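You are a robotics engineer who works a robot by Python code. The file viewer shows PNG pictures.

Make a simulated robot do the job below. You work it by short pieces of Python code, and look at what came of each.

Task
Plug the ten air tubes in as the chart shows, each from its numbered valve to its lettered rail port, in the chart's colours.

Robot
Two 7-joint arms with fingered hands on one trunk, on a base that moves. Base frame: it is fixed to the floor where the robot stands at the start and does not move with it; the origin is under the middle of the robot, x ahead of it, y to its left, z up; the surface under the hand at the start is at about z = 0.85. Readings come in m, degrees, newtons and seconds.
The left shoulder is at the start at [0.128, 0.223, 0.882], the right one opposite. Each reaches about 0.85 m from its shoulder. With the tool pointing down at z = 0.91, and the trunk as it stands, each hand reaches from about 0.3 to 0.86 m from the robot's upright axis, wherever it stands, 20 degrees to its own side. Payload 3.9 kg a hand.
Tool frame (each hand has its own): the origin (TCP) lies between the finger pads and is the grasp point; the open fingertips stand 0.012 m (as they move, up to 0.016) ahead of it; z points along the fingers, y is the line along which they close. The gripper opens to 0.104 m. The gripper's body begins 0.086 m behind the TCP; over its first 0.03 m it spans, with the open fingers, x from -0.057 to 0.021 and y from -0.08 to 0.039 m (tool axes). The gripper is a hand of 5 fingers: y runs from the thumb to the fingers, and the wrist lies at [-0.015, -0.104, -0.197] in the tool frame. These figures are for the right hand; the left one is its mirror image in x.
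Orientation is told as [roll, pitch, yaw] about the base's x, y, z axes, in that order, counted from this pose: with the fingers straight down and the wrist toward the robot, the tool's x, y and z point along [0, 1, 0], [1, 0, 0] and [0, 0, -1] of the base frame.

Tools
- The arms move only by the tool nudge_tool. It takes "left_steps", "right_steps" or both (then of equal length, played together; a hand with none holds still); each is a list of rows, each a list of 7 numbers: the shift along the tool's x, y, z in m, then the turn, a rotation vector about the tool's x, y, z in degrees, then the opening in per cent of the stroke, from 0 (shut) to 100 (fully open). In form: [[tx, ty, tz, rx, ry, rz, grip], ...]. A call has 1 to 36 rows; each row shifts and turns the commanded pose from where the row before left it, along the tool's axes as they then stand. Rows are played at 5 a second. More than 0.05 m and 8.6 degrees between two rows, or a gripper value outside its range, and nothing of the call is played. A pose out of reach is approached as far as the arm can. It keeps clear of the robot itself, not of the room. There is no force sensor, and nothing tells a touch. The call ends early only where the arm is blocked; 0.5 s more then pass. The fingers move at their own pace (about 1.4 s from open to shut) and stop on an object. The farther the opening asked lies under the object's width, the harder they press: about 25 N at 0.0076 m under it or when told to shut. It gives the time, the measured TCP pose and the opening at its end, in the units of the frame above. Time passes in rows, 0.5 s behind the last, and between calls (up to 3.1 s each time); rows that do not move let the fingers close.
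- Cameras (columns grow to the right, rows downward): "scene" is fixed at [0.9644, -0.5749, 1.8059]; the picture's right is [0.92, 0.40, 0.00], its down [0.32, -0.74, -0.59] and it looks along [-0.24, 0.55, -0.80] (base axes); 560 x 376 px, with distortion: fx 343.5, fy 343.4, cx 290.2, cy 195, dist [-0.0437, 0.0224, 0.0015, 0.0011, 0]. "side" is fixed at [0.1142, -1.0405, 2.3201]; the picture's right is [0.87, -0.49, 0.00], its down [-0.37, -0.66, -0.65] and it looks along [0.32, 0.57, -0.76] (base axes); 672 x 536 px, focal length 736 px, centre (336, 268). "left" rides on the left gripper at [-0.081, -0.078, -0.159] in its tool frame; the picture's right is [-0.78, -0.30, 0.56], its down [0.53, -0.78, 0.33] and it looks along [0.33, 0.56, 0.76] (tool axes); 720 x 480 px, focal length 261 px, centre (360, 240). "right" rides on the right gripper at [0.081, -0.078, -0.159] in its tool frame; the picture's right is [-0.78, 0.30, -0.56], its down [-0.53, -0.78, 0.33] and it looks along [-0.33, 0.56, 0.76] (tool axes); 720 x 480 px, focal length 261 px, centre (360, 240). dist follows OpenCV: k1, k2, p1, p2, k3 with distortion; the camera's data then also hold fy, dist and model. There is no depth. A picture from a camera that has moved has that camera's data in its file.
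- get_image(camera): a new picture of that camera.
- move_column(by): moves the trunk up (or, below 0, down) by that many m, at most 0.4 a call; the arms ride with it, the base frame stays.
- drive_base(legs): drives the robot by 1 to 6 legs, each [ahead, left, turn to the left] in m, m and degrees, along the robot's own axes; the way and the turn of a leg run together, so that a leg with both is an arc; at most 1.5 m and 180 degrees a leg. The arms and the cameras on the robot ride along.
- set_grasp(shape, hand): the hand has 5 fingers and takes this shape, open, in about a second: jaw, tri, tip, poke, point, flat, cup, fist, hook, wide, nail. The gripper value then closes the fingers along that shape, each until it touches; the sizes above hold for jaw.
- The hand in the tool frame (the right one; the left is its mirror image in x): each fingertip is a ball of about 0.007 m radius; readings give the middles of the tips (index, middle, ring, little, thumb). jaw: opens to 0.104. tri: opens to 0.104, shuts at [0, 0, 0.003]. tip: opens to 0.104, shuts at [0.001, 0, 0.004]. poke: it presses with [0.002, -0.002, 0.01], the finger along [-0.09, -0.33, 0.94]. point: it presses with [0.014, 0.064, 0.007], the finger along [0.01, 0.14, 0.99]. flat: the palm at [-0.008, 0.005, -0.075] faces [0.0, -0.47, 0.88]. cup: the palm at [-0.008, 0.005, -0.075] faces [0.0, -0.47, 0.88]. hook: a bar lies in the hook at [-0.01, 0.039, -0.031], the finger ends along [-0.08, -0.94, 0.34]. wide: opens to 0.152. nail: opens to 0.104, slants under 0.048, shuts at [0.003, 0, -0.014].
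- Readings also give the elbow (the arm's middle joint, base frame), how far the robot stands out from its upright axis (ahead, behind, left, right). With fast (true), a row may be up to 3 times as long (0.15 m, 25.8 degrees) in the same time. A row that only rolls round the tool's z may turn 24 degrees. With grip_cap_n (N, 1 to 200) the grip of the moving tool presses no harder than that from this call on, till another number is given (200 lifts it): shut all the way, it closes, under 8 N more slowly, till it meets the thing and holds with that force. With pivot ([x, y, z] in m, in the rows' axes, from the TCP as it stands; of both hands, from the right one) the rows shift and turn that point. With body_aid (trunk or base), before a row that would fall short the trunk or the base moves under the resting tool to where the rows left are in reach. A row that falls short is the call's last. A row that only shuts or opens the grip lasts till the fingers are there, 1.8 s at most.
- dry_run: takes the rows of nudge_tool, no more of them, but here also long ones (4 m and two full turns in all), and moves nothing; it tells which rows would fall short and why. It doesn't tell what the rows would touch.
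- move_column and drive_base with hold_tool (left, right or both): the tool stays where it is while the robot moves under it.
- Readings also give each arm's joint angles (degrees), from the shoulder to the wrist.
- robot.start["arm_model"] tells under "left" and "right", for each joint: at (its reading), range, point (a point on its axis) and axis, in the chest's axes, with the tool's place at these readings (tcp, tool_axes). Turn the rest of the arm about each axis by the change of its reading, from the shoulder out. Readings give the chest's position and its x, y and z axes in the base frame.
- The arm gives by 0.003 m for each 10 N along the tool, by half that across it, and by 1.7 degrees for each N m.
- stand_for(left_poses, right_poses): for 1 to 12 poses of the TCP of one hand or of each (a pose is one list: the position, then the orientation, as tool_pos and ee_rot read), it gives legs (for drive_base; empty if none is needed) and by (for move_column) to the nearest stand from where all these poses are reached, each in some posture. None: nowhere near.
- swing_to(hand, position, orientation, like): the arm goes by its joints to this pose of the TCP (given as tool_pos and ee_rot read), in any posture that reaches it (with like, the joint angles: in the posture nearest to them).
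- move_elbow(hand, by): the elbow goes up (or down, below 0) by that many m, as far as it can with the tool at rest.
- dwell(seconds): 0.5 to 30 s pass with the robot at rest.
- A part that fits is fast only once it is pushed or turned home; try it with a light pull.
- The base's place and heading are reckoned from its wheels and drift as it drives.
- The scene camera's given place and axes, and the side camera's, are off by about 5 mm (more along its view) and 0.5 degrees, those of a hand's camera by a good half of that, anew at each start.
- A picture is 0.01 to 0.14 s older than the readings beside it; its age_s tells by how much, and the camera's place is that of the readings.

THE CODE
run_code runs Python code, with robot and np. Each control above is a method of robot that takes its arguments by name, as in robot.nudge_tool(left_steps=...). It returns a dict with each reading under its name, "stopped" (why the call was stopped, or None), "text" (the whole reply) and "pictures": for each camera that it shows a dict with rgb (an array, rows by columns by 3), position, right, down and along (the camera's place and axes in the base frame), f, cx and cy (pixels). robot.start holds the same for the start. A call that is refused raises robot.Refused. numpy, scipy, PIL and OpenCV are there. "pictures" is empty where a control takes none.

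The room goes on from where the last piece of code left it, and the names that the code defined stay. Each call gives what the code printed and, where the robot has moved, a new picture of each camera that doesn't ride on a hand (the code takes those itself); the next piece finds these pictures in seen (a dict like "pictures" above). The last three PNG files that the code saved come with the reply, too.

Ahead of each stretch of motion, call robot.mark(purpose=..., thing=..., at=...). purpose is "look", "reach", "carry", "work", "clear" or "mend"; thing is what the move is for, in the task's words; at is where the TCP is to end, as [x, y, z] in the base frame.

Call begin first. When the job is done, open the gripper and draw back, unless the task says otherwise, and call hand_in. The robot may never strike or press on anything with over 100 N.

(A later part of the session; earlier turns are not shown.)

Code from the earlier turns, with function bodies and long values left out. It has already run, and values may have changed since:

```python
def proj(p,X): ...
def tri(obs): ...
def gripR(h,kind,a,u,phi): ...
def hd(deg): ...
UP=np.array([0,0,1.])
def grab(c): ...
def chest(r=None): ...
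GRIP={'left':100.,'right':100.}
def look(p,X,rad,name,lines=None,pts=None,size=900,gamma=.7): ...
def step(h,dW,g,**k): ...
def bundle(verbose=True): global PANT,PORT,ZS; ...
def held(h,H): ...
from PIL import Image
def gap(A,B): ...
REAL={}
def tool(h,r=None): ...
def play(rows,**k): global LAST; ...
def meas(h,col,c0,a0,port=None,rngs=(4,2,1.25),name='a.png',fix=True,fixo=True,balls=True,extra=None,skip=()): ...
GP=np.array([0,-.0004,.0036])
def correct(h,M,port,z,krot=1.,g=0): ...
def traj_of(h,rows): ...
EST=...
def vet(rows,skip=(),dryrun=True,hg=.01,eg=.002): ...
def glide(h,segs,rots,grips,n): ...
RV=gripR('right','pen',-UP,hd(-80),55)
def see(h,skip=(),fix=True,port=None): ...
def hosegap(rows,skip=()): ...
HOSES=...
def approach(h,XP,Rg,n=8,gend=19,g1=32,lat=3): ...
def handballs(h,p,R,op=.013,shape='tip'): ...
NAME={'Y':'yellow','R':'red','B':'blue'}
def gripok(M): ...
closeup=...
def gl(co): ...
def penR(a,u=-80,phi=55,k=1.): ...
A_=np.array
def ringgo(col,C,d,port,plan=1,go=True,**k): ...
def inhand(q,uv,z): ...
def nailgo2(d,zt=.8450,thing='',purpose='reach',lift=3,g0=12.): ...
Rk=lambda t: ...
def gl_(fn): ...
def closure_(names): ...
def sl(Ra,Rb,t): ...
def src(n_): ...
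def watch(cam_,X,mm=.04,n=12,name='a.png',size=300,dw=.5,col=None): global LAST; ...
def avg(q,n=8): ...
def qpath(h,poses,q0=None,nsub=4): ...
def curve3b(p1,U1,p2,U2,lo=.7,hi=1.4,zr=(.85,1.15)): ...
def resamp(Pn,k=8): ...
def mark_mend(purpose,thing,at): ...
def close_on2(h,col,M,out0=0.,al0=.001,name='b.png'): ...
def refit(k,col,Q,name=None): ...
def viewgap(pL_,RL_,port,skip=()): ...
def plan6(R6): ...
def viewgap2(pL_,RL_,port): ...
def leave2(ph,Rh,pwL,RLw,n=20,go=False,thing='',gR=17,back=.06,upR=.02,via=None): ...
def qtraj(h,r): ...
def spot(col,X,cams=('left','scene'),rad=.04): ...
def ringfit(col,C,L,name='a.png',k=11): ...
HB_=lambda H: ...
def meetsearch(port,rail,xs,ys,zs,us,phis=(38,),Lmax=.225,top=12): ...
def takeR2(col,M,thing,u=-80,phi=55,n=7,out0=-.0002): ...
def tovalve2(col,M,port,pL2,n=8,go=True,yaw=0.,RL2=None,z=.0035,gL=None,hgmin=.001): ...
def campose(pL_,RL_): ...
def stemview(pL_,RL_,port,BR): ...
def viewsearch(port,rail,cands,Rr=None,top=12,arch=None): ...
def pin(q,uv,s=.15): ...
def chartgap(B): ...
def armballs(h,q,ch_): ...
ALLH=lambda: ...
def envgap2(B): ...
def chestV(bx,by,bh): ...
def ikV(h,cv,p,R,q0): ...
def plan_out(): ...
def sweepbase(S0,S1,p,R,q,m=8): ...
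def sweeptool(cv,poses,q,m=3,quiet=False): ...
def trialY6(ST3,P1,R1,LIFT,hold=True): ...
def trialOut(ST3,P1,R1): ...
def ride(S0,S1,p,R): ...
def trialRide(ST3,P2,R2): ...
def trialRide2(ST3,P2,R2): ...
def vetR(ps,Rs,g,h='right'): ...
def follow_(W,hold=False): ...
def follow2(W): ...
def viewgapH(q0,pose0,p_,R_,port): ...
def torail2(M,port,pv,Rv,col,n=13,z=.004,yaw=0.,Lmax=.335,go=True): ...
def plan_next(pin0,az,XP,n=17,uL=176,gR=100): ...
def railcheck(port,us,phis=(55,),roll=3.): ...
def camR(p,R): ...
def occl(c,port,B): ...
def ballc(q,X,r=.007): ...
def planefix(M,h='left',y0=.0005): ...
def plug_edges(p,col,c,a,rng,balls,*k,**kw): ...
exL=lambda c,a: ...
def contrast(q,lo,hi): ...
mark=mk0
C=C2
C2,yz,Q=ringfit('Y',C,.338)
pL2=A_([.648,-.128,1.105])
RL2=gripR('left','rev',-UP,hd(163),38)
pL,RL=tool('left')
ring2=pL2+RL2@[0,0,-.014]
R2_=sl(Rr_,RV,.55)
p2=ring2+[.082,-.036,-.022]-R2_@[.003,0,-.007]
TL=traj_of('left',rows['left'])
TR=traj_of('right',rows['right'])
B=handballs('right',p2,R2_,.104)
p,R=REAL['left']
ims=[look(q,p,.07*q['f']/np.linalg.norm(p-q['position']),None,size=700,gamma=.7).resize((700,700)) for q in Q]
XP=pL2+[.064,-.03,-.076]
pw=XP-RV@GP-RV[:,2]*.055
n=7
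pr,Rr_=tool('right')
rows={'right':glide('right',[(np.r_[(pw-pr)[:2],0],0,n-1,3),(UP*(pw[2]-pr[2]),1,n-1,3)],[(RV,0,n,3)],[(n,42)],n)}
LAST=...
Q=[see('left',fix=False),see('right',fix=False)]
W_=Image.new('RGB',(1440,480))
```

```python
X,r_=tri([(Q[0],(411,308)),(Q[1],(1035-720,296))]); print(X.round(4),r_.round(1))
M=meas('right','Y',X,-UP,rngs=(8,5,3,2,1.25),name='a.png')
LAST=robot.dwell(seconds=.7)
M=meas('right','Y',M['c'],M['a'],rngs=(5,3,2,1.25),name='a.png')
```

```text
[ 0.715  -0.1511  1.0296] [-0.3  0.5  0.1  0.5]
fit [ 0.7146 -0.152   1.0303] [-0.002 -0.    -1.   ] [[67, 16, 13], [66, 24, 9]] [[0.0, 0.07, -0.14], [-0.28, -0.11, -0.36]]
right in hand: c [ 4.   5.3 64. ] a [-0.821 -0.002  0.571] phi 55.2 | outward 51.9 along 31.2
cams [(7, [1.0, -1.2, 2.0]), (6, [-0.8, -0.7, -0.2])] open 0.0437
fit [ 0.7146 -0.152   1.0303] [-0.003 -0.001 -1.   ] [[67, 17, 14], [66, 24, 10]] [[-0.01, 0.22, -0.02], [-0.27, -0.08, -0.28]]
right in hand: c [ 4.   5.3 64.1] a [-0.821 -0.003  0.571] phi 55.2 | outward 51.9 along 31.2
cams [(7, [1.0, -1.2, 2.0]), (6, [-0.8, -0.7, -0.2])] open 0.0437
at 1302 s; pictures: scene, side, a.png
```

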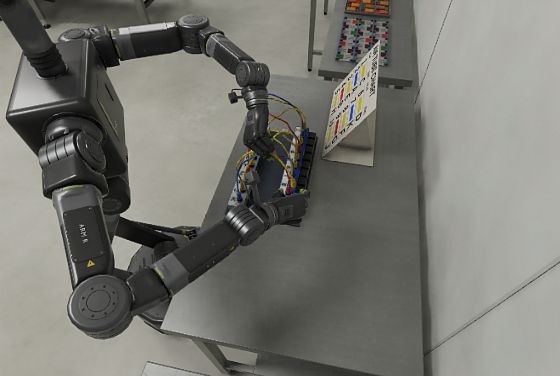

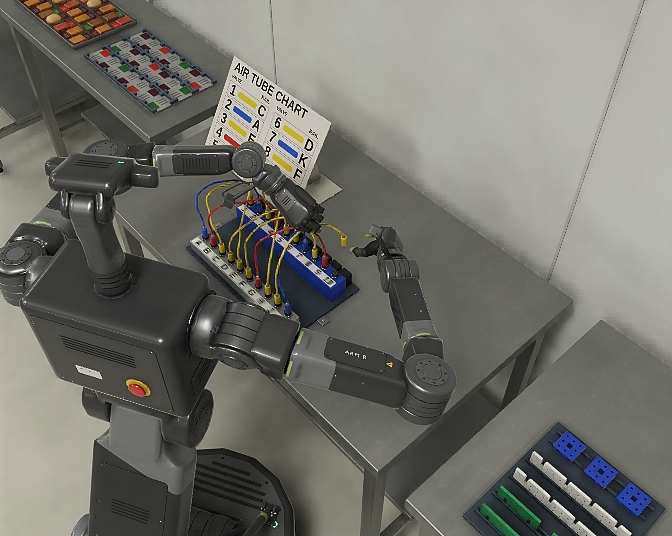

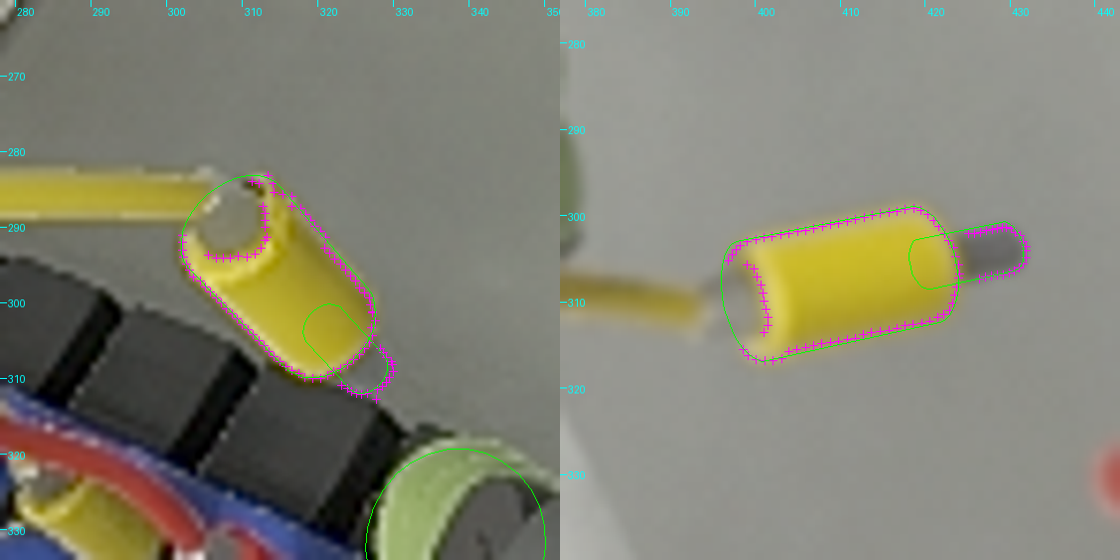

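```python
c10=M['c'].copy(); Rg=penR(-UP,u=-80,phi=55); pe,rows=approach('right',c10,Rg,n=7,gend=19,g1=34,lat=3)
Tj=traj_of('right',rows['right']); ax=c10+np.outer(np.linspace(-.02,.0255,8),-UP); PB=np.c_[ax,np.full(8,.007)]
print('plug gap',[round(float(gap(handballs('right',p,R,w[6]*.00104),PB)),3) for p,R,w in zip(*Tj,rows['right'])])
if vet(rows) and hosegap(rows)>.002:
    mark('reach','yellow tube, free plug',pe); play(rows); LAST=robot.dwell(seconds=.5); M=meas('right','Y',c10,-UP,rngs=(4,3,2,1.25),name='a.png'); print(np.array(LAST['right_fingertips'])[[0,4]].tolist())
```

```text
plug gap [0.04, 0.03, 0.018, 0.011, 0.007, 0.004, 0.002]
7 rows; hands gap 0.059 at 4 env {'right': (0.079, 6)}
  right margin 32.0 joint 4 jump 7.0 min|q6| 20.0 err 0.0001 end [19, 65, -29, 111, 61, -28, 72] row max 0.022 0.1
  hoses {'right': (0.047, 4, '9')}
fit [ 0.7144 -0.1518  1.0303] [ 0.002 -0.008 -1.   ] [[56, 0, 17], [54, 25, 10]] [[-0.07, None, 0.04], [-0.29, -0.1, -0.64]]
right in hand: c [-1.1  0.5  4. ] a [-0.826  0.     0.564] phi 55.6 | outward -0.2 along 1.1
cams [(7, [1.4, -0.7, 2.0]), (6, [-0.8, -0.6, -0.2])] open 0.0191
[[0.0002, 0.0176, 0.0041], [0.0, -0.0174, 0.0032]]
at 1306 s; pictures: scene, side, a.png
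```

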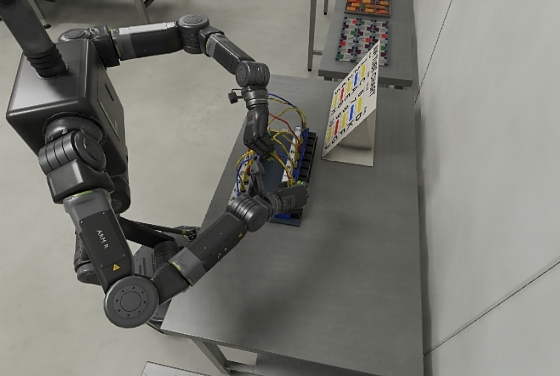

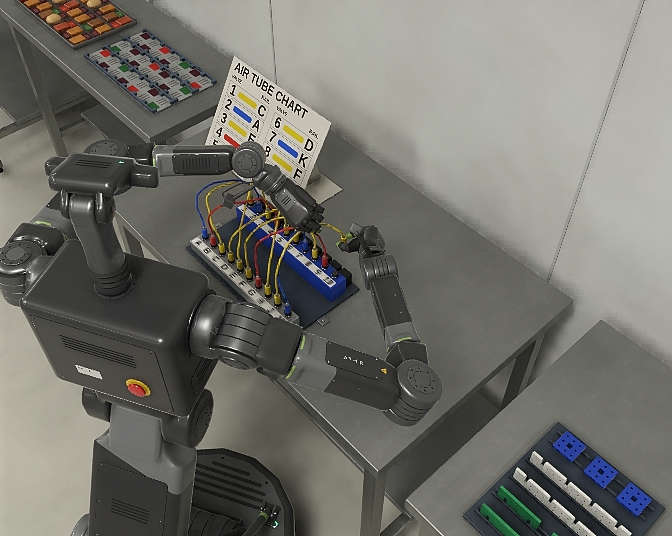

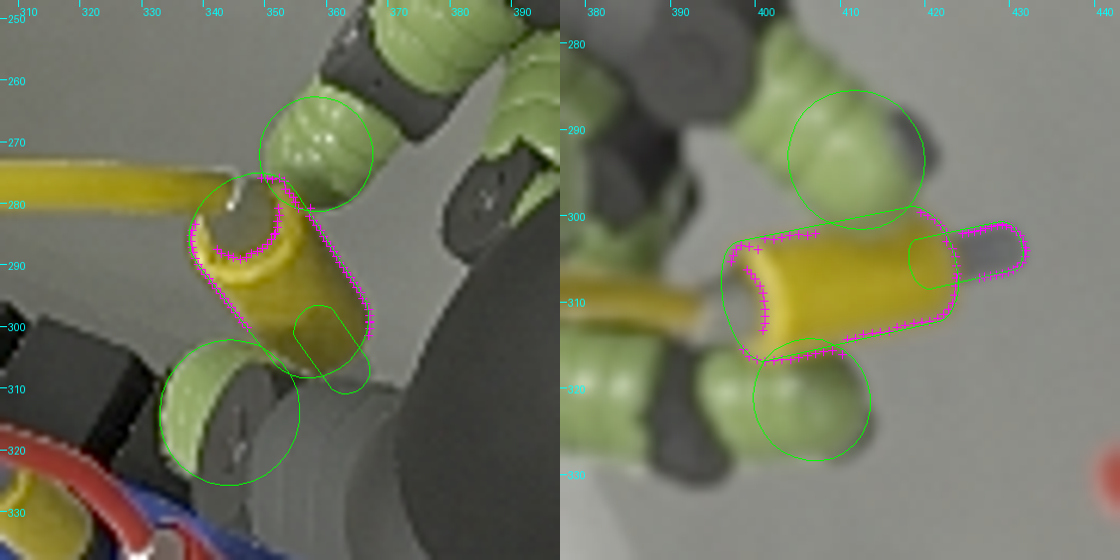

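```python
pt,Rt=M['pose']; dW=Rt[:,1]*.0006-A_([-.17,.98,0])*.0002
play({'right':[step('right',dW,19),step('right',(0,0,0),0)]},grip_cap_n=12); LAST=robot.dwell(seconds=.5)
M=meas('right','Y',M['c'],-UP,rngs=(5,3,2,1.25),name='a.png'); print(gripok(M),np.array(LAST['right_fingertips'])[[0,4]].tolist())
arch10=resamp(A_([[.537,-.108,.934],[.533,-.109,.975],[.532,-.113,1.015],[.55,-.118,1.055],[.59,-.125,1.075],[.63,-.133,1.062],[.66,-.14,1.03],[.68,-.144,.998],[.692,-.146,.975]]),60)[0]
HOSES['10']=arch10[:48]
cands=[(A_([x,y,z]),u,38) for x in np.arange(.60,.661,.01) for y in np.arange(-.16,-.069,.01) for z in (1.125,1.135) for u in (145,152,158,165,172)]
out=viewsearch('10','J',cands,top=0,arch=arch10)
out.sort(key=lambda o:-o[2]+60*np.linalg.norm(A_(o[5])-[.63,-.122,1.13])+abs(o[6]-163)*.1)
for o in out[:20]: print(*o,viewgap2(A_(o[5]),gripR('left','rev',-UP,hd(o[6]),38),'10'))
del HOSES['10']
```

```text
fit [ 0.7156 -0.1525  1.0314] [ 0.014  0.    -1.   ] [[42, 0, 17], [43, 25, 10]] [[-0.05, None, 0.01], [0.01, -0.11, -0.18]]
right in hand: c [-0.4  1.2  2.2] a [-0.822  0.013  0.569] phi 55.3 | outward -1.4 along -0.5
cams [(7, [1.4, -0.7, 1.8]), (6, [-0.8, -0.6, -0.2])] open 0.0067
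True [[0.0009, 0.0114, 0.0031], [-0.0008, -0.0119, 0.0029]]
2.9 1.1 18 0.055 0.029 [0.65, -0.16, 1.125] 172 38 0.346 {'7': 22, '10': 18}
3.6 2.0 17 0.069 0.036 [0.66, -0.16, 1.135] 165 38 0.347 {'7': 17, '10': 19}
3.0 1.0 17 0.056 0.034 [0.63, -0.16, 1.135] 172 38 0.365 {'7': 18, '10': 17}
3.2 1.2 17 0.05 0.029 [0.64, -0.16, 1.125] 172 38 0.351 {'7': 17, '10': 18}
3.1 1.5 17 0.068 0.043 [0.66, -0.15, 1.135] 172 38 0.351 {'7': 19, '10': 17}
2.8 1.1 17 0.06 0.029 [0.66, -0.16, 1.125] 172 38 0.341 {'10': 17}
2.8 0.9 16 0.059 0.033 [0.64, -0.16, 1.135] 172 38 0.359 {'7': 22, '10': 16}
2.6 0.9 16 0.064 0.033 [0.65, -0.16, 1.135] 172 38 0.354 {'10': 16}
3.3 1.5 15 0.063 0.042 [0.65, -0.15, 1.135] 172 38 0.356 {'7': 15, '10': 17}
2.4 0.9 15 0.068 0.034 [0.66, -0.16, 1.135] 172 38 0.349 {'10': 15}
3.3 1.1 14 0.053 0.036 [0.62, -0.16, 1.135] 172 38 0.371 {'7': 14, '10': 17}
3.5 1.7 14 0.059 0.037 [0.66, -0.15, 1.125] 172 38 0.343 {'7': 14, '10': 19}
3.6 2.0 13 0.065 0.035 [0.65, -0.16, 1.135] 165 38 0.352 {'7': 13, '10': 19}
3.4 1.3 13 0.047 0.031 [0.63, -0.16, 1.125] 172 38 0.357 {'7': 13, '10': 19}
3.5 1.5 11 0.058 0.042 [0.64, -0.15, 1.135] 172 38 0.362 {'7': 11, '10': 17}
3.9 2.2 11 0.061 0.032 [0.66, -0.16, 1.125] 165 38 0.339 {'7': 11, '10': 21}
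3.6 1.7 10 0.054 0.038 [0.65, -0.15, 1.125] 172 38 0.348 {'7': 10, '10': 19}
3.7 1.4 10 0.043 0.033 [0.62, -0.16, 1.125] 172 38 0.363 {'7': 10, '10': 19}
3.5 1.3 10 0.051 0.04 [0.61, -0.16, 1.135] 172 38 0.377 {'7': 10, '10': 15}
3.7 2.0 9 0.06 0.035 [0.64, -0.16, 1.135] 165 38 0.357 {'7': 9, '10': 19}
at 1308 s; pictures: scene, side, a.png
```

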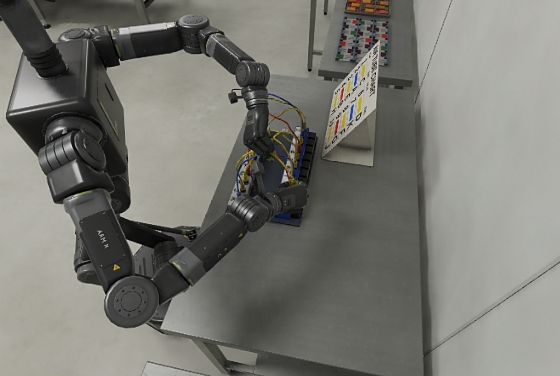

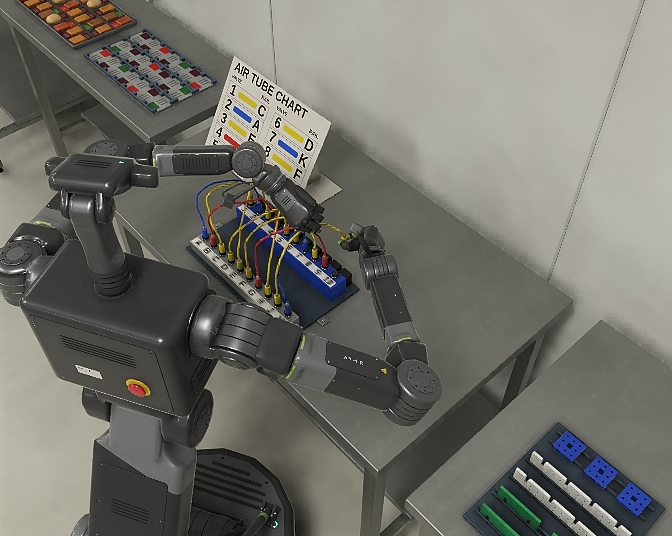

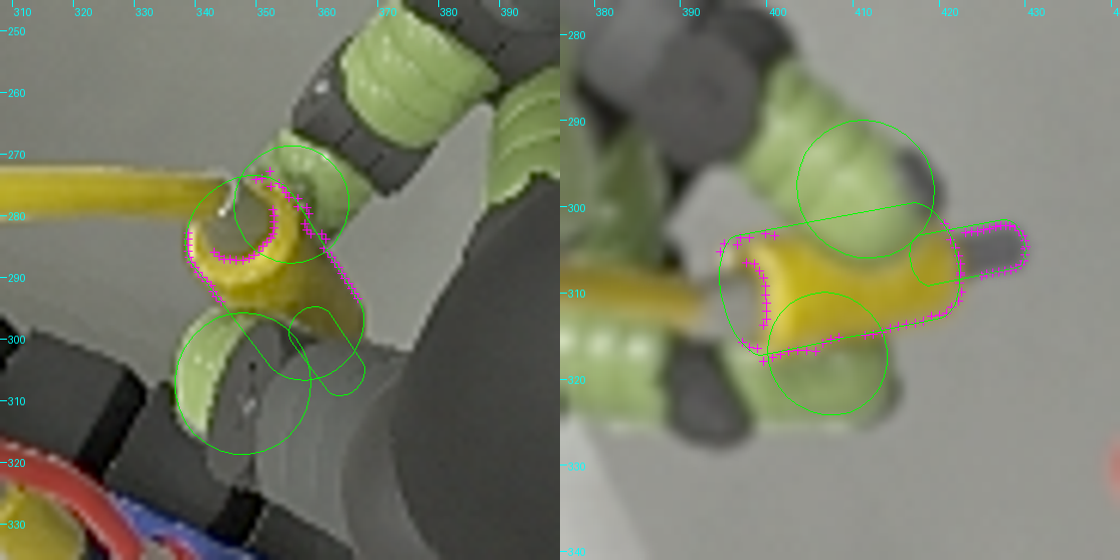

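```python
play({'right':[[0,0,0,0,0,0,0.]]*2},grip_cap_n=25); LAST=robot.dwell(seconds=.5)
M=meas('right','Y',M['c'],M['a'],rngs=(5,3,2,1.25),name='a.png'); print(gripok(M),np.array(LAST['right_fingertips'])[[0,4]].tolist()); M0=M
Hn=refit('7','B',[M['Q'][0],M['Q'][1],grab('scene'),grab('side')],name='r7.png'); print(np.abs(Hn-HOSES['7']).max()); HOSES['7']=Hn
Q4=[M['Q'][0],M['Q'][1]]; Q4pose=REAL['left']
def vg3(pL_,RL_,port,z0,z1,HS,marg):
    q0=Q4[1]; p0,R0=Q4pose; q_=dict(q0); T_=RL_@R0.T; q_['position']=pL_+T_@(q0['position']-p0)
    for k_ in('right','down','along'): q_[k_]=T_@q0[k_]
    ax=PORT[port]+np.outer(np.linspace(z0,z1,6),UP); uv=proj(q_,ax); dp=np.linalg.norm(ax-q_['position'],axis=1).min(); v=30
    for H in HS:
        dh=np.linalg.norm(H-q_['position'],axis=1); m_=(dh<dp)&((H-q_['position'])@q_['along']>.02)
        if m_.any(): v=min(v,float((np.linalg.norm(proj(q_,H[m_])[:,None]-uv[None],axis=2).min(1)-261*.0025/dh[m_]-marg).min()))
    return round(v),uv[0].round()
pe,Re,_=correct('right',M0,'10',.002,krot=1.); BRs=[handballs('right',pe-UP*dz,Re,.012) for dz in(0,.017)]
HS=[resamp(H,150)[0] for H in HOSES.values()]+[resamp(arch10[:48],120)[0]]; out=[]; ch_=chest(); q0=np.radians(LAST['left_joint angles'])
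for u in (140,148,156,164,172):
  RL2=gripR('left','rev',-UP,hd(u),38)
  for x in np.arange(.58,.671,.015):
    for y in np.arange(-.175,-.06,.015):
      for z in (1.125,1.14):
        p2=A_([x,y,z]); v1,uv=vg3(p2,RL2,'10',-.003,.018,HS,7); v2,_=vg3(p2,RL2,'10',.018,.04,HS,7)
        if v1<3: continue
        B=handballs('left',p2,RL2,.024); gr=min(gap(B,b_) for b_ in BRs); sv=stemview(p2,RL2,'10',BRs[0])
        if gr>.025: out.append((round(sv[1]*1e3,1),v1,v2,round(gr,3),p2.round(3).tolist(),u,uv.tolist()))
out.sort(key=lambda o:-(min(o[0],5)+.4*min(o[1],10)+.25*min(o[2],8))+25*np.linalg.norm(A_(o[4])-[.63,-.122,1.13])+abs(o[5]-163)*.03)
for o in out[:20]: print(*o)
```

```text
fit [ 0.7163 -0.1527  1.0315] [ 0.002 -0.007 -1.   ] [[37, 0, 17], [42, 26, 9]] [[-0.03, None, 0.01], [-0.14, -0.14, -0.37]]
right in hand: c [-0.5  1.8  1.9] a [-0.825 -0.     0.565] phi 55.6 | outward -1.7 along -0.6
cams [(7, [1.4, -0.7, 1.8]), (6, [-0.8, -0.6, -0.1])] open 0.0056
True [[0.0009, 0.0114, 0.0031], [0.0003, -0.0101, 0.0032]]
length 0.342 seen [24, 60, 49, 42]
0.007219188065987758
5.9 10 7 0.129 [0.595, -0.07, 1.125] 164 [460.0, 279.0]
5.7 14 7 0.134 [0.58, -0.07, 1.125] 164 [456.0, 286.0]
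6.0 9 8 0.123 [0.58, -0.085, 1.125] 156 [468.0, 306.0]
5.4 14 3 0.104 [0.595, -0.1, 1.125] 156 [480.0, 304.0]
5.1 14 3 0.114 [0.595, -0.085, 1.125] 164 [467.0, 286.0]
5.3 16 4 0.11 [0.58, -0.1, 1.125] 156 [476.0, 313.0]
5.3 14 2 0.11 [0.61, -0.085, 1.125] 164 [471.0, 278.0]
5.0 14 3 0.12 [0.58, -0.085, 1.125] 164 [463.0, 294.0]
8.6 10 3 0.118 [0.625, -0.085, 1.125] 140 [487.0, 298.0]
8.6 9 5 0.127 [0.64, -0.07, 1.125] 148 [476.0, 273.0]
5.5 15 3 0.099 [0.58, -0.115, 1.125] 148 [493.0, 331.0]
8.3 10 3 0.121 [0.61, -0.085, 1.125] 140 [486.0, 308.0]
4.1 11 22 0.027 [0.67, -0.175, 1.125] 148 [567.0, 293.0]
5.6 10 3 0.126 [0.58, -0.085, 1.14] 156 [476.0, 304.0]
4.9 8 10 0.033 [0.655, -0.175, 1.14] 140 [578.0, 302.0]
5.4 13 3 0.136 [0.58, -0.07, 1.14] 164 [464.0, 285.0]
5.5 11 2 0.131 [0.595, -0.07, 1.14] 164 [468.0, 278.0]
5.5 9 1 0.107 [0.625, -0.085, 1.125] 164 [476.0, 270.0]
4.0 20 22 0.033 [0.67, -0.175, 1.14] 148 [576.0, 290.0]
5.6 8 2 0.099 [0.61, -0.1, 1.125] 156 [483.0, 295.0]
at 1309 s; pictures: scene, side, a.png, r7.png
```

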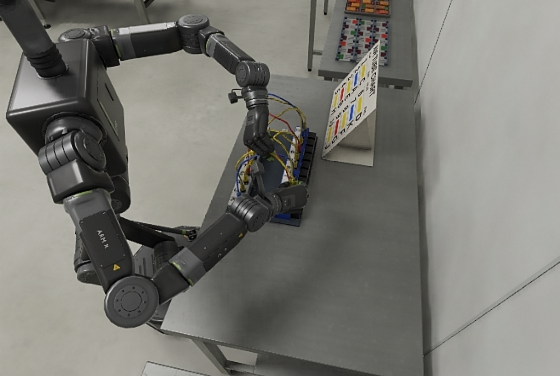

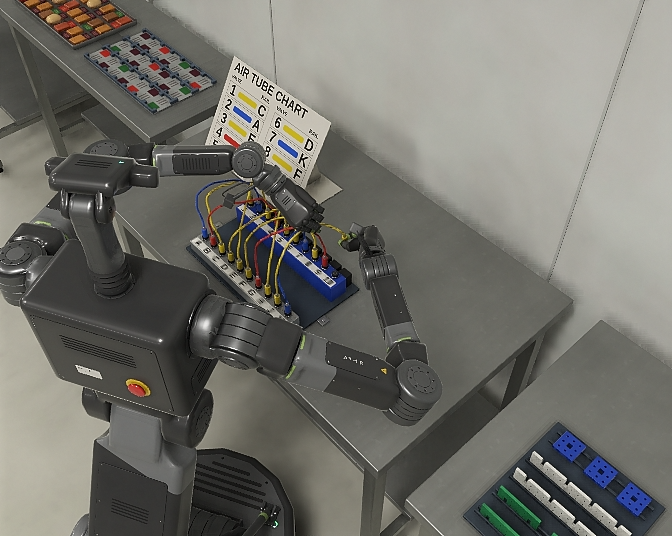

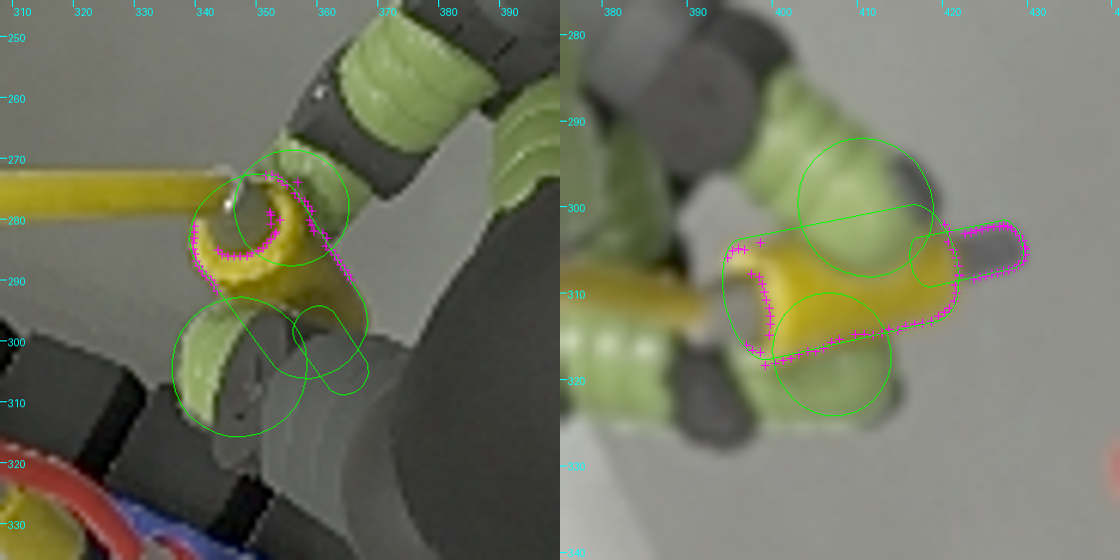

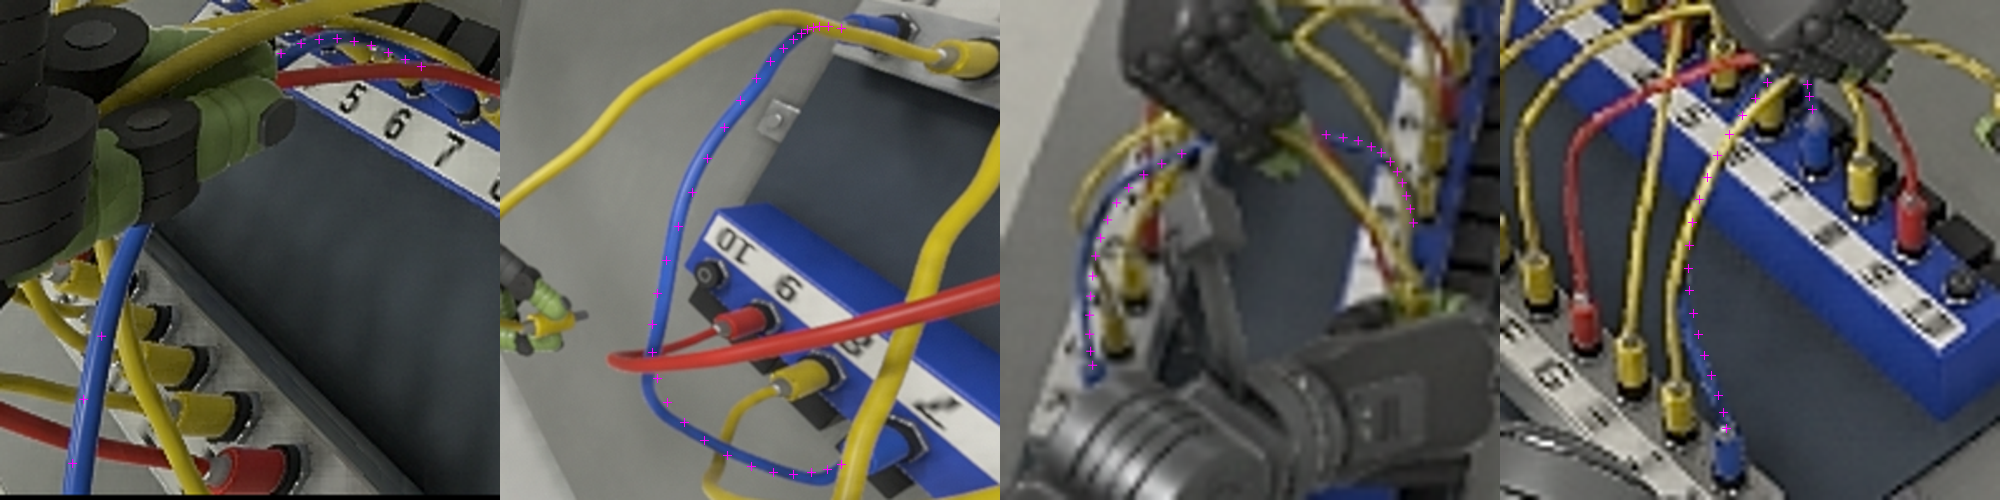

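```python
for n in ['tovalve2','closeup','fine','enter','home','pull']:
    src(n)
    print('-----')
```

```text
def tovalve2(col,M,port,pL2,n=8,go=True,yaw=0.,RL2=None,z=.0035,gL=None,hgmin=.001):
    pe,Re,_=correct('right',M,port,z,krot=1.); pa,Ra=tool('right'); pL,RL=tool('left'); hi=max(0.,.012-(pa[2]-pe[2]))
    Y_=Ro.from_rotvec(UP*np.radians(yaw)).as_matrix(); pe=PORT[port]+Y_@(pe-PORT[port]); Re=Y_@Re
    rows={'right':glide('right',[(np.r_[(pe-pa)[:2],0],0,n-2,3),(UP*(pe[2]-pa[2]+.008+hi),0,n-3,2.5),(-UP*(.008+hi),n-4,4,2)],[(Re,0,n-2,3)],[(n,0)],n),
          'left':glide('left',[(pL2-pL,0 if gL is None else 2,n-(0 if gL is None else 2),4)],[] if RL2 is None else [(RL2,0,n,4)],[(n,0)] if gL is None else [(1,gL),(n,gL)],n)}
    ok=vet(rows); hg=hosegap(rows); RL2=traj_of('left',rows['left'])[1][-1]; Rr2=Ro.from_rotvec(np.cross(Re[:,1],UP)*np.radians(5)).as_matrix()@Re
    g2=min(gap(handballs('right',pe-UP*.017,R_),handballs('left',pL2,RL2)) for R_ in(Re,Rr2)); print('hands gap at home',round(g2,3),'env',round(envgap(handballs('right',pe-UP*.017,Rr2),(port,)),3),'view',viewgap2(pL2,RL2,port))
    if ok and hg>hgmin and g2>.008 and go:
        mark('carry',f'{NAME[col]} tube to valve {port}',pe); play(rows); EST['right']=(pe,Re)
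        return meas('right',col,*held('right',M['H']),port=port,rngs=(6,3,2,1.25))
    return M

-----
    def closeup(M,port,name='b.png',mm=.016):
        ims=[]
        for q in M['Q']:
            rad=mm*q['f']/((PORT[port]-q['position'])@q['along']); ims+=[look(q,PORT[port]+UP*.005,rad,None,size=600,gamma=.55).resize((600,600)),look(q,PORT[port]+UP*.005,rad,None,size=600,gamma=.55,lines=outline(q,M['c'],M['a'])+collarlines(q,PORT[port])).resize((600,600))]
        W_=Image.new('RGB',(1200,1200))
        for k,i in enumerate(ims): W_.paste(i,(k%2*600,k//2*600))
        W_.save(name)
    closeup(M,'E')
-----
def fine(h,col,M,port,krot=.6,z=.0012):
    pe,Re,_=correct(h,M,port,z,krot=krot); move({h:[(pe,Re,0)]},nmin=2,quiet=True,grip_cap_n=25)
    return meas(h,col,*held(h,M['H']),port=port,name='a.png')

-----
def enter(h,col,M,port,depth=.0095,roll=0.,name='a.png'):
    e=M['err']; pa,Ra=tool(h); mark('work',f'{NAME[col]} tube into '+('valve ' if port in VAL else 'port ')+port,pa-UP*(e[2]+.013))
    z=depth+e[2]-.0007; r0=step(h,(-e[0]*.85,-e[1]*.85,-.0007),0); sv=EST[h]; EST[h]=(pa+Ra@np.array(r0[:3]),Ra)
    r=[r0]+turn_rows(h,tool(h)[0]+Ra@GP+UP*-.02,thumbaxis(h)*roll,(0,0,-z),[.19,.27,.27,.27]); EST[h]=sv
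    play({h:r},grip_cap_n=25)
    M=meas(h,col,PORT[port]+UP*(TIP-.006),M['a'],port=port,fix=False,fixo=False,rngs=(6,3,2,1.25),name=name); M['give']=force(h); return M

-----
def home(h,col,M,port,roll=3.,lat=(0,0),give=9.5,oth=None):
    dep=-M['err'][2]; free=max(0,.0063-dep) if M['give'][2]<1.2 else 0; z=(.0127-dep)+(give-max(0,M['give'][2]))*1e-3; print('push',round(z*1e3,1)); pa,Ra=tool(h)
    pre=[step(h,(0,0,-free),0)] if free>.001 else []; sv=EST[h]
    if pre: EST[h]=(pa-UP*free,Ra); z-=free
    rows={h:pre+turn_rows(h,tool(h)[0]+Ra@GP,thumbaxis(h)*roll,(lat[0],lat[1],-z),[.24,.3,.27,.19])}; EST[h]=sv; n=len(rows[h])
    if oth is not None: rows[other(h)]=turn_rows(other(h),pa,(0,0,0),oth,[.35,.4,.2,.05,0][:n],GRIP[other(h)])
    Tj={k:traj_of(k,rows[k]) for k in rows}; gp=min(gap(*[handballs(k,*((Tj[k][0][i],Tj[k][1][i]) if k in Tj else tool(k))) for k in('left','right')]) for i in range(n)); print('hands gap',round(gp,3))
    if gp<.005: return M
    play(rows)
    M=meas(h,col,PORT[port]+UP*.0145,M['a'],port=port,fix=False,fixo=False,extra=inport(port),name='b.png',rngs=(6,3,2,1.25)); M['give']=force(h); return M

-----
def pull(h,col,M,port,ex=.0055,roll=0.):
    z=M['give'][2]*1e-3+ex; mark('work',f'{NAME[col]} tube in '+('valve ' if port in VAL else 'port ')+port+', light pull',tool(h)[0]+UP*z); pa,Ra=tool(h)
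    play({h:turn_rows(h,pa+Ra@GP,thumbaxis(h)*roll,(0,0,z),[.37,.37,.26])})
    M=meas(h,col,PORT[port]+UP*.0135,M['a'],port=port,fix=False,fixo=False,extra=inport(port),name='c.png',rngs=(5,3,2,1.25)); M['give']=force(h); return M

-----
at 1309 s; pictures: none, as the robot has not moved
```

```python
print(tool('right'),tool('left'),GRIP,EST)
RLv=gripR('left','rev',-UP,hd(164),38)
for pLv in [np.array([.595,-.07,1.125]),np.array([.595,-.085,1.125])]:
    print(pLv)
    M_=tovalve2('Y',M0,'10',pLv,n=12,gL=24.,RL2=RLv,go=False)
print(PORT['10'])
```

```text
(array([ 0.7147, -0.1543,  1.033 ]), array([[-0.1024,  0.9841, -0.1453],
       [ 0.5617,  0.1778,  0.808 ],
       [ 0.821 ,  0.0011, -0.5709]])) (array([ 0.6496, -0.1284,  1.1037]), array([[ 0.7528, -0.2893,  0.5912],
       [-0.2259, -0.9572, -0.1806],
       [ 0.6182,  0.0024, -0.786 ]])) {'left': 0.0, 'right': 0.0} {'left': (array([ 0.6496, -0.1284,  1.1037]), array([[ 0.7528, -0.2893,  0.5912],
       [-0.2259, -0.9572, -0.1806],
       [ 0.6182,  0.0024, -0.786 ]])), 'right': (array([ 0.7147, -0.1543,  1.033 ]), array([[-0.1024,  0.9841, -0.1453],
       [ 0.5617,  0.1778,  0.808 ],
       [ 0.821 ,  0.0011, -0.5709]]))}
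[ 0.595 -0.07   1.125]
12 rows; hands gap 0.06 at 0 env {'right': (0.021, 11), 'left': (0.141, 0)}
  right margin 34.0 joint 4 jump 2.0 min|q6| 21.0 err 0.0002 end [10, 59, -30, 107, 51, -21, 72] row max 0.011 0.1
  left margin 29.0 joint 2 jump 3.0 min|q6| 47.0 err 0.0002 end [89, 20, -86, 93, 114, -48, -84] row max 0.014 0.1
  hoses {'right': (0.026, 9, '9'), 'left': (0.036, 5, '9')}
hands gap at home 0.136 env 0.004 view {'7': 6, '9': 9}
[ 0.595 -0.085  1.125]
12 rows; hands gap 0.06 at 0 env {'right': (0.021, 11), 'left': (0.141, 0)}
  right margin 34.0 joint 4 jump 2.0 min|q6| 21.0 err 0.0002 end [10, 59, -30, 107, 51, -21, 72] row max 0.011 0.1
  left margin 29.0 joint 2 jump 3.0 min|q6| 46.0 err 0.0002 end [90, 18, -87, 93, 113, -46, -82] row max 0.012 0.1
  hoses {'right': (0.026, 9, '9'), 'left': (0.037, 4, '9')}
hands gap at home 0.121 env 0.004 view {'7': 2, '9': 15}
[ 0.692  -0.1461  0.9243]
at 1309 s; pictures: scene, side
```

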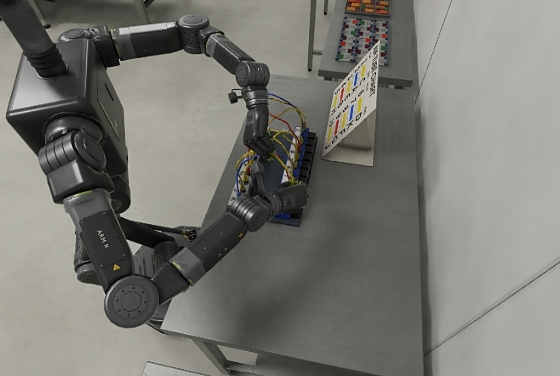

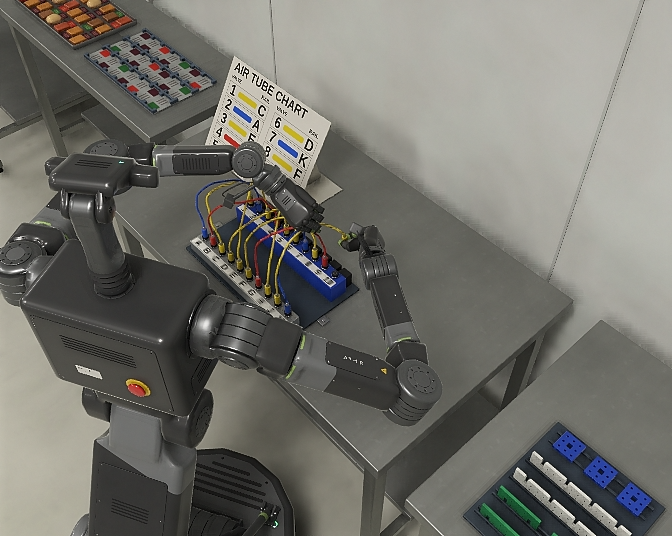

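```python
from PIL import Image
ims=[robot.get_image(camera=c)['pictures'][c] for c in('left','right','scene','side')]
W_=Image.new('RGB',(1440,1020))
W_.paste(Image.fromarray(ims[0]['rgb']),(0,0));W_.paste(Image.fromarray(ims[1]['rgb']),(720,0));W_.paste(Image.fromarray(ims[2]['rgb']).resize((720,483)),(0,480));W_.paste(Image.fromarray(ims[3]['rgb']),(720,480));W_.save('a.png')
```

```text
at 1309 s; pictures: a.png
```

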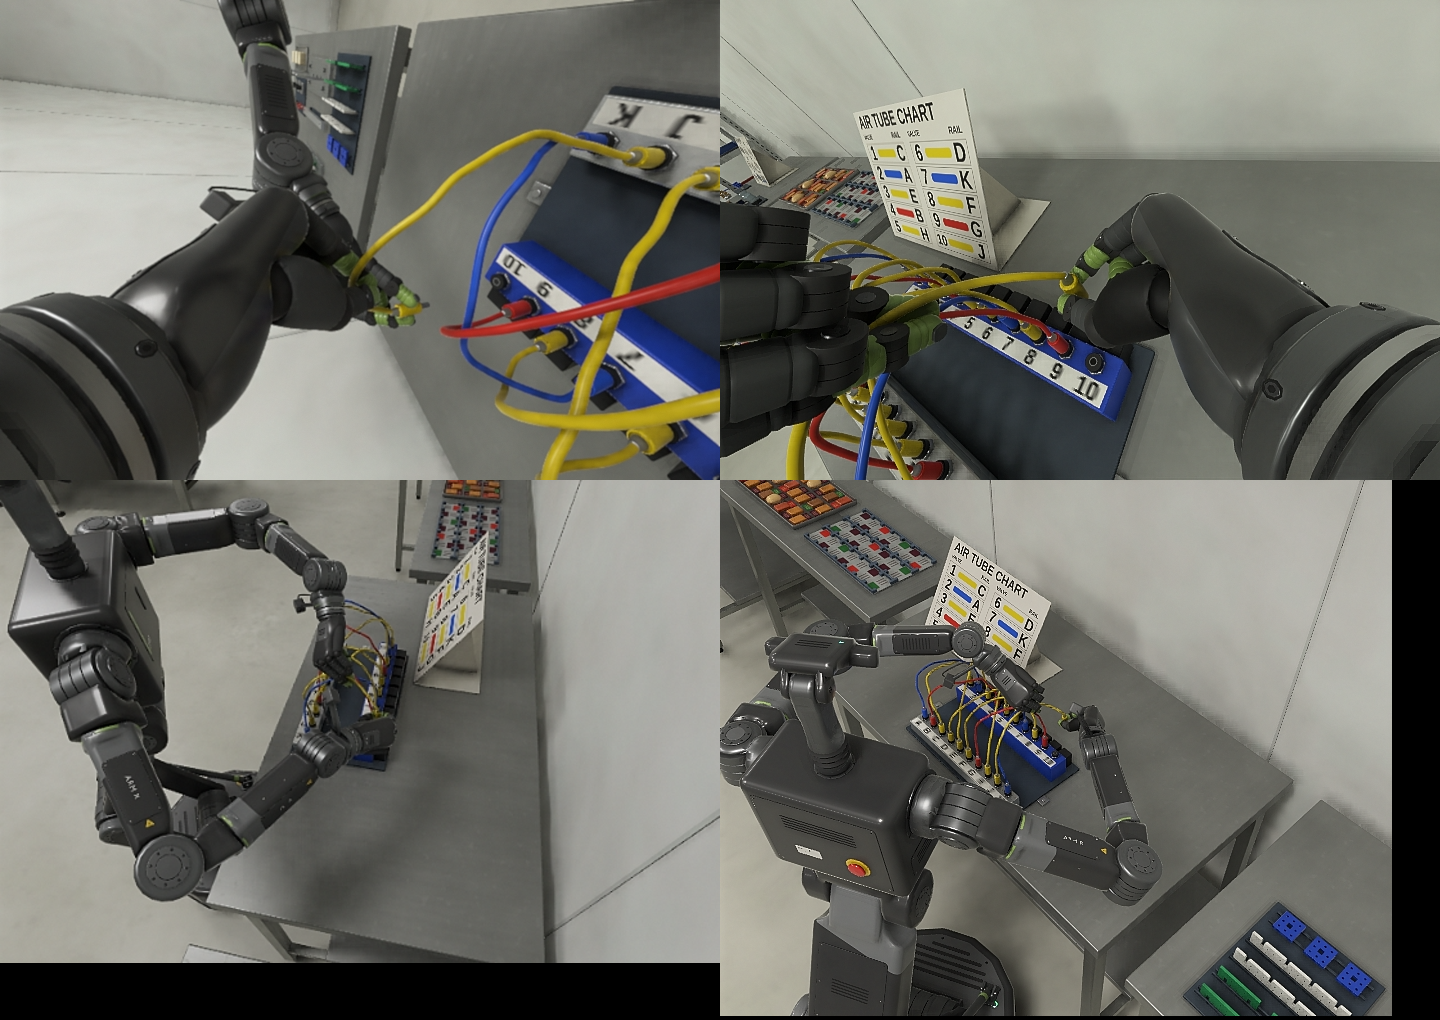

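```python
def tovalve3(col,M,port,pL2,RL2,lift,n=12,go=True,z=.0035,gL=30.):
    pe,Re,_=correct('right',M,port,z,krot=1.); pa,Ra=tool('right'); pL,RL=tool('left'); hi=max(0.,.012-(pa[2]-pe[2]))
    rows={'right':glide('right',[(np.r_[(pe-pa)[:2],0],1,n-3,3),(UP*(pe[2]-pa[2]+.008+hi),1,n-4,2.5),(-UP*(.008+hi),n-4,4,2)],[(Re,1,n-3,3)],[(n,0)],n),
          'left':glide('left',[(lift,1,5,2.5),(pL2-pL-lift,4,n-4,4)],[(RL2,2,n-2,4)],[(1,gL),(n,gL)],n)}
    ok=vet(rows); hg=hosegap(rows); print(np.round(traj_of('left',rows['left'])[0],3)); print(np.round(traj_of('right',rows['right'])[0],3))
    if ok and hg>.001 and go:
        mark('carry',f'{NAME[col]} tube to valve {port}',pe); play(rows); EST['right']=(pe,Re)
        return meas('right',col,*held('right',M['H']),port=port,rngs=(6,3,2,1.25))
    return M
pLv=np.array([.595,-.07,1.125]); lift=np.array([-.018,.004,.024])
M_=tovalve3('Y',M0,'10',pLv,RLv,lift,go=False)
print(np.round(arch10[::max(1,len(arch10)//12)],3))
```

```text
12 rows; hands gap 0.058 at 0 env {'right': (0.021, 11), 'left': (0.141, 0)}
  right margin 33.0 joint 4 jump 2.0 min|q6| 21.0 err 0.0001 end [10, 59, -30, 107, 51, -21, 72] row max 0.013 0.1
  left margin 29.0 joint 2 jump 2.0 min|q6| 47.0 err 0.0002 end [89, 20, -86, 93, 114, -48, -84] row max 0.014 0.1
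  hoses {'right': (0.026, 9, '9'), 'left': (0.037, 0, '9')}
[[ 0.65  -0.128  1.104]
 [ 0.648 -0.128  1.106]
 [ 0.644 -0.127  1.111]
 [ 0.637 -0.126  1.12 ]
 [ 0.632 -0.123  1.126]
 [ 0.627 -0.118  1.127]
 [ 0.621 -0.109  1.127]
 [ 0.613 -0.097  1.126]
 [ 0.605 -0.085  1.126]
 [ 0.6   -0.077  1.125]
 [ 0.596 -0.072  1.125]
 [ 0.595 -0.07   1.125]]
[[ 0.715 -0.154  1.033]
 [ 0.714 -0.154  1.03 ]
 [ 0.712 -0.154  1.023]
 [ 0.709 -0.153  1.011]
 [ 0.705 -0.152  0.998]
 [ 0.701 -0.15   0.985]
 [ 0.697 -0.149  0.973]
 [ 0.693 -0.148  0.965]
 [ 0.691 -0.148  0.962]
 [ 0.691 -0.148  0.959]
 [ 0.691 -0.148  0.956]
 [ 0.691 -0.148  0.955]]
[[ 0.537 -0.108  0.934]
 [ 0.535 -0.108  0.961]
 [ 0.532 -0.11   0.988]
 [ 0.532 -0.113  1.015]
 [ 0.541 -0.116  1.041]
 [ 0.558 -0.119  1.063]
 [ 0.583 -0.124  1.074]
 [ 0.61  -0.129  1.072]
 [ 0.634 -0.134  1.059]
 [ 0.653 -0.138  1.04 ]
 [ 0.668 -0.142  1.018]
 [ 0.682 -0.144  0.994]]
at 1309 s; pictures: scene, side
```

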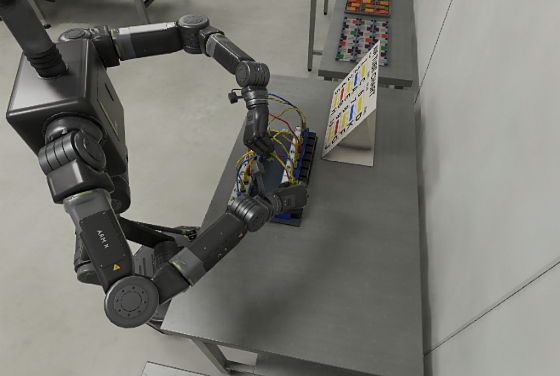

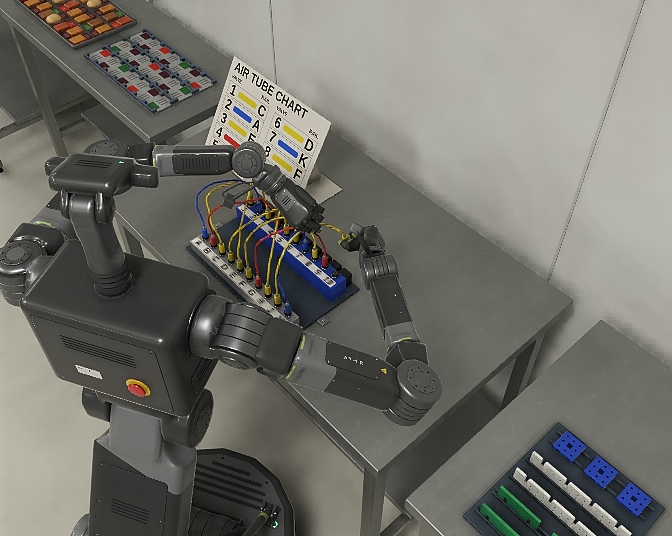

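```python
M=tovalve3('Y',M0,'10',pLv,RLv,lift,go=True)
closeup(M,'10')
```

```text
12 rows; hands gap 0.058 at 0 env {'right': (0.021, 11), 'left': (0.141, 0)}
  right margin 33.0 joint 4 jump 2.0 min|q6| 21.0 err 0.0001 end [10, 59, -30, 107, 51, -21, 72] row max 0.013 0.1
  left margin 29.0 joint 2 jump 2.0 min|q6| 47.0 err 0.0002 end [89, 20, -86, 93, 114, -48, -84] row max 0.014 0.1
  hoses {'right': (0.026, 9, '9'), 'left': (0.037, 0, '9')}
[[ 0.65  -0.128  1.104]
 [ 0.648 -0.128  1.106]
 [ 0.644 -0.127  1.111]
 [ 0.637 -0.126  1.12 ]
 [ 0.632 -0.123  1.126]
 [ 0.627 -0.118  1.127]
 [ 0.621 -0.109  1.127]
 [ 0.613 -0.097  1.126]
 [ 0.605 -0.085  1.126]
 [ 0.6   -0.077  1.125]
 [ 0.596 -0.072  1.125]
 [ 0.595 -0.07   1.125]]
[[ 0.715 -0.154  1.033]
 [ 0.714 -0.154  1.03 ]
 [ 0.712 -0.154  1.023]
 [ 0.709 -0.153  1.011]
 [ 0.705 -0.152  0.998]
 [ 0.701 -0.15   0.985]
 [ 0.697 -0.149  0.973]
 [ 0.693 -0.148  0.965]
 [ 0.691 -0.148  0.962]
 [ 0.691 -0.148  0.959]
 [ 0.691 -0.148  0.956]
 [ 0.691 -0.148  0.955]]
fit [ 0.6927 -0.1472  0.9537] [ 0.023  0.015 -1.   ] [[36, 0, 2], [21, 13, 8]] [[0.04, None, 0.28], [-0.04, 0.17, -0.44]]
right in hand: c [-0.2  0.9 -0. ] a [-0.817  0.025  0.577] phi 54.8 | outward -3.1 along -1.9
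tip - port [ 1.2 -0.7  3.9] tilt 1.6 cams [(9, [1.6, -0.8, -0.6]), (7, [-1.3, -1.4, 0.4])] open 0.0056
at 1312 s; pictures: scene, side, a.png, b.png
```

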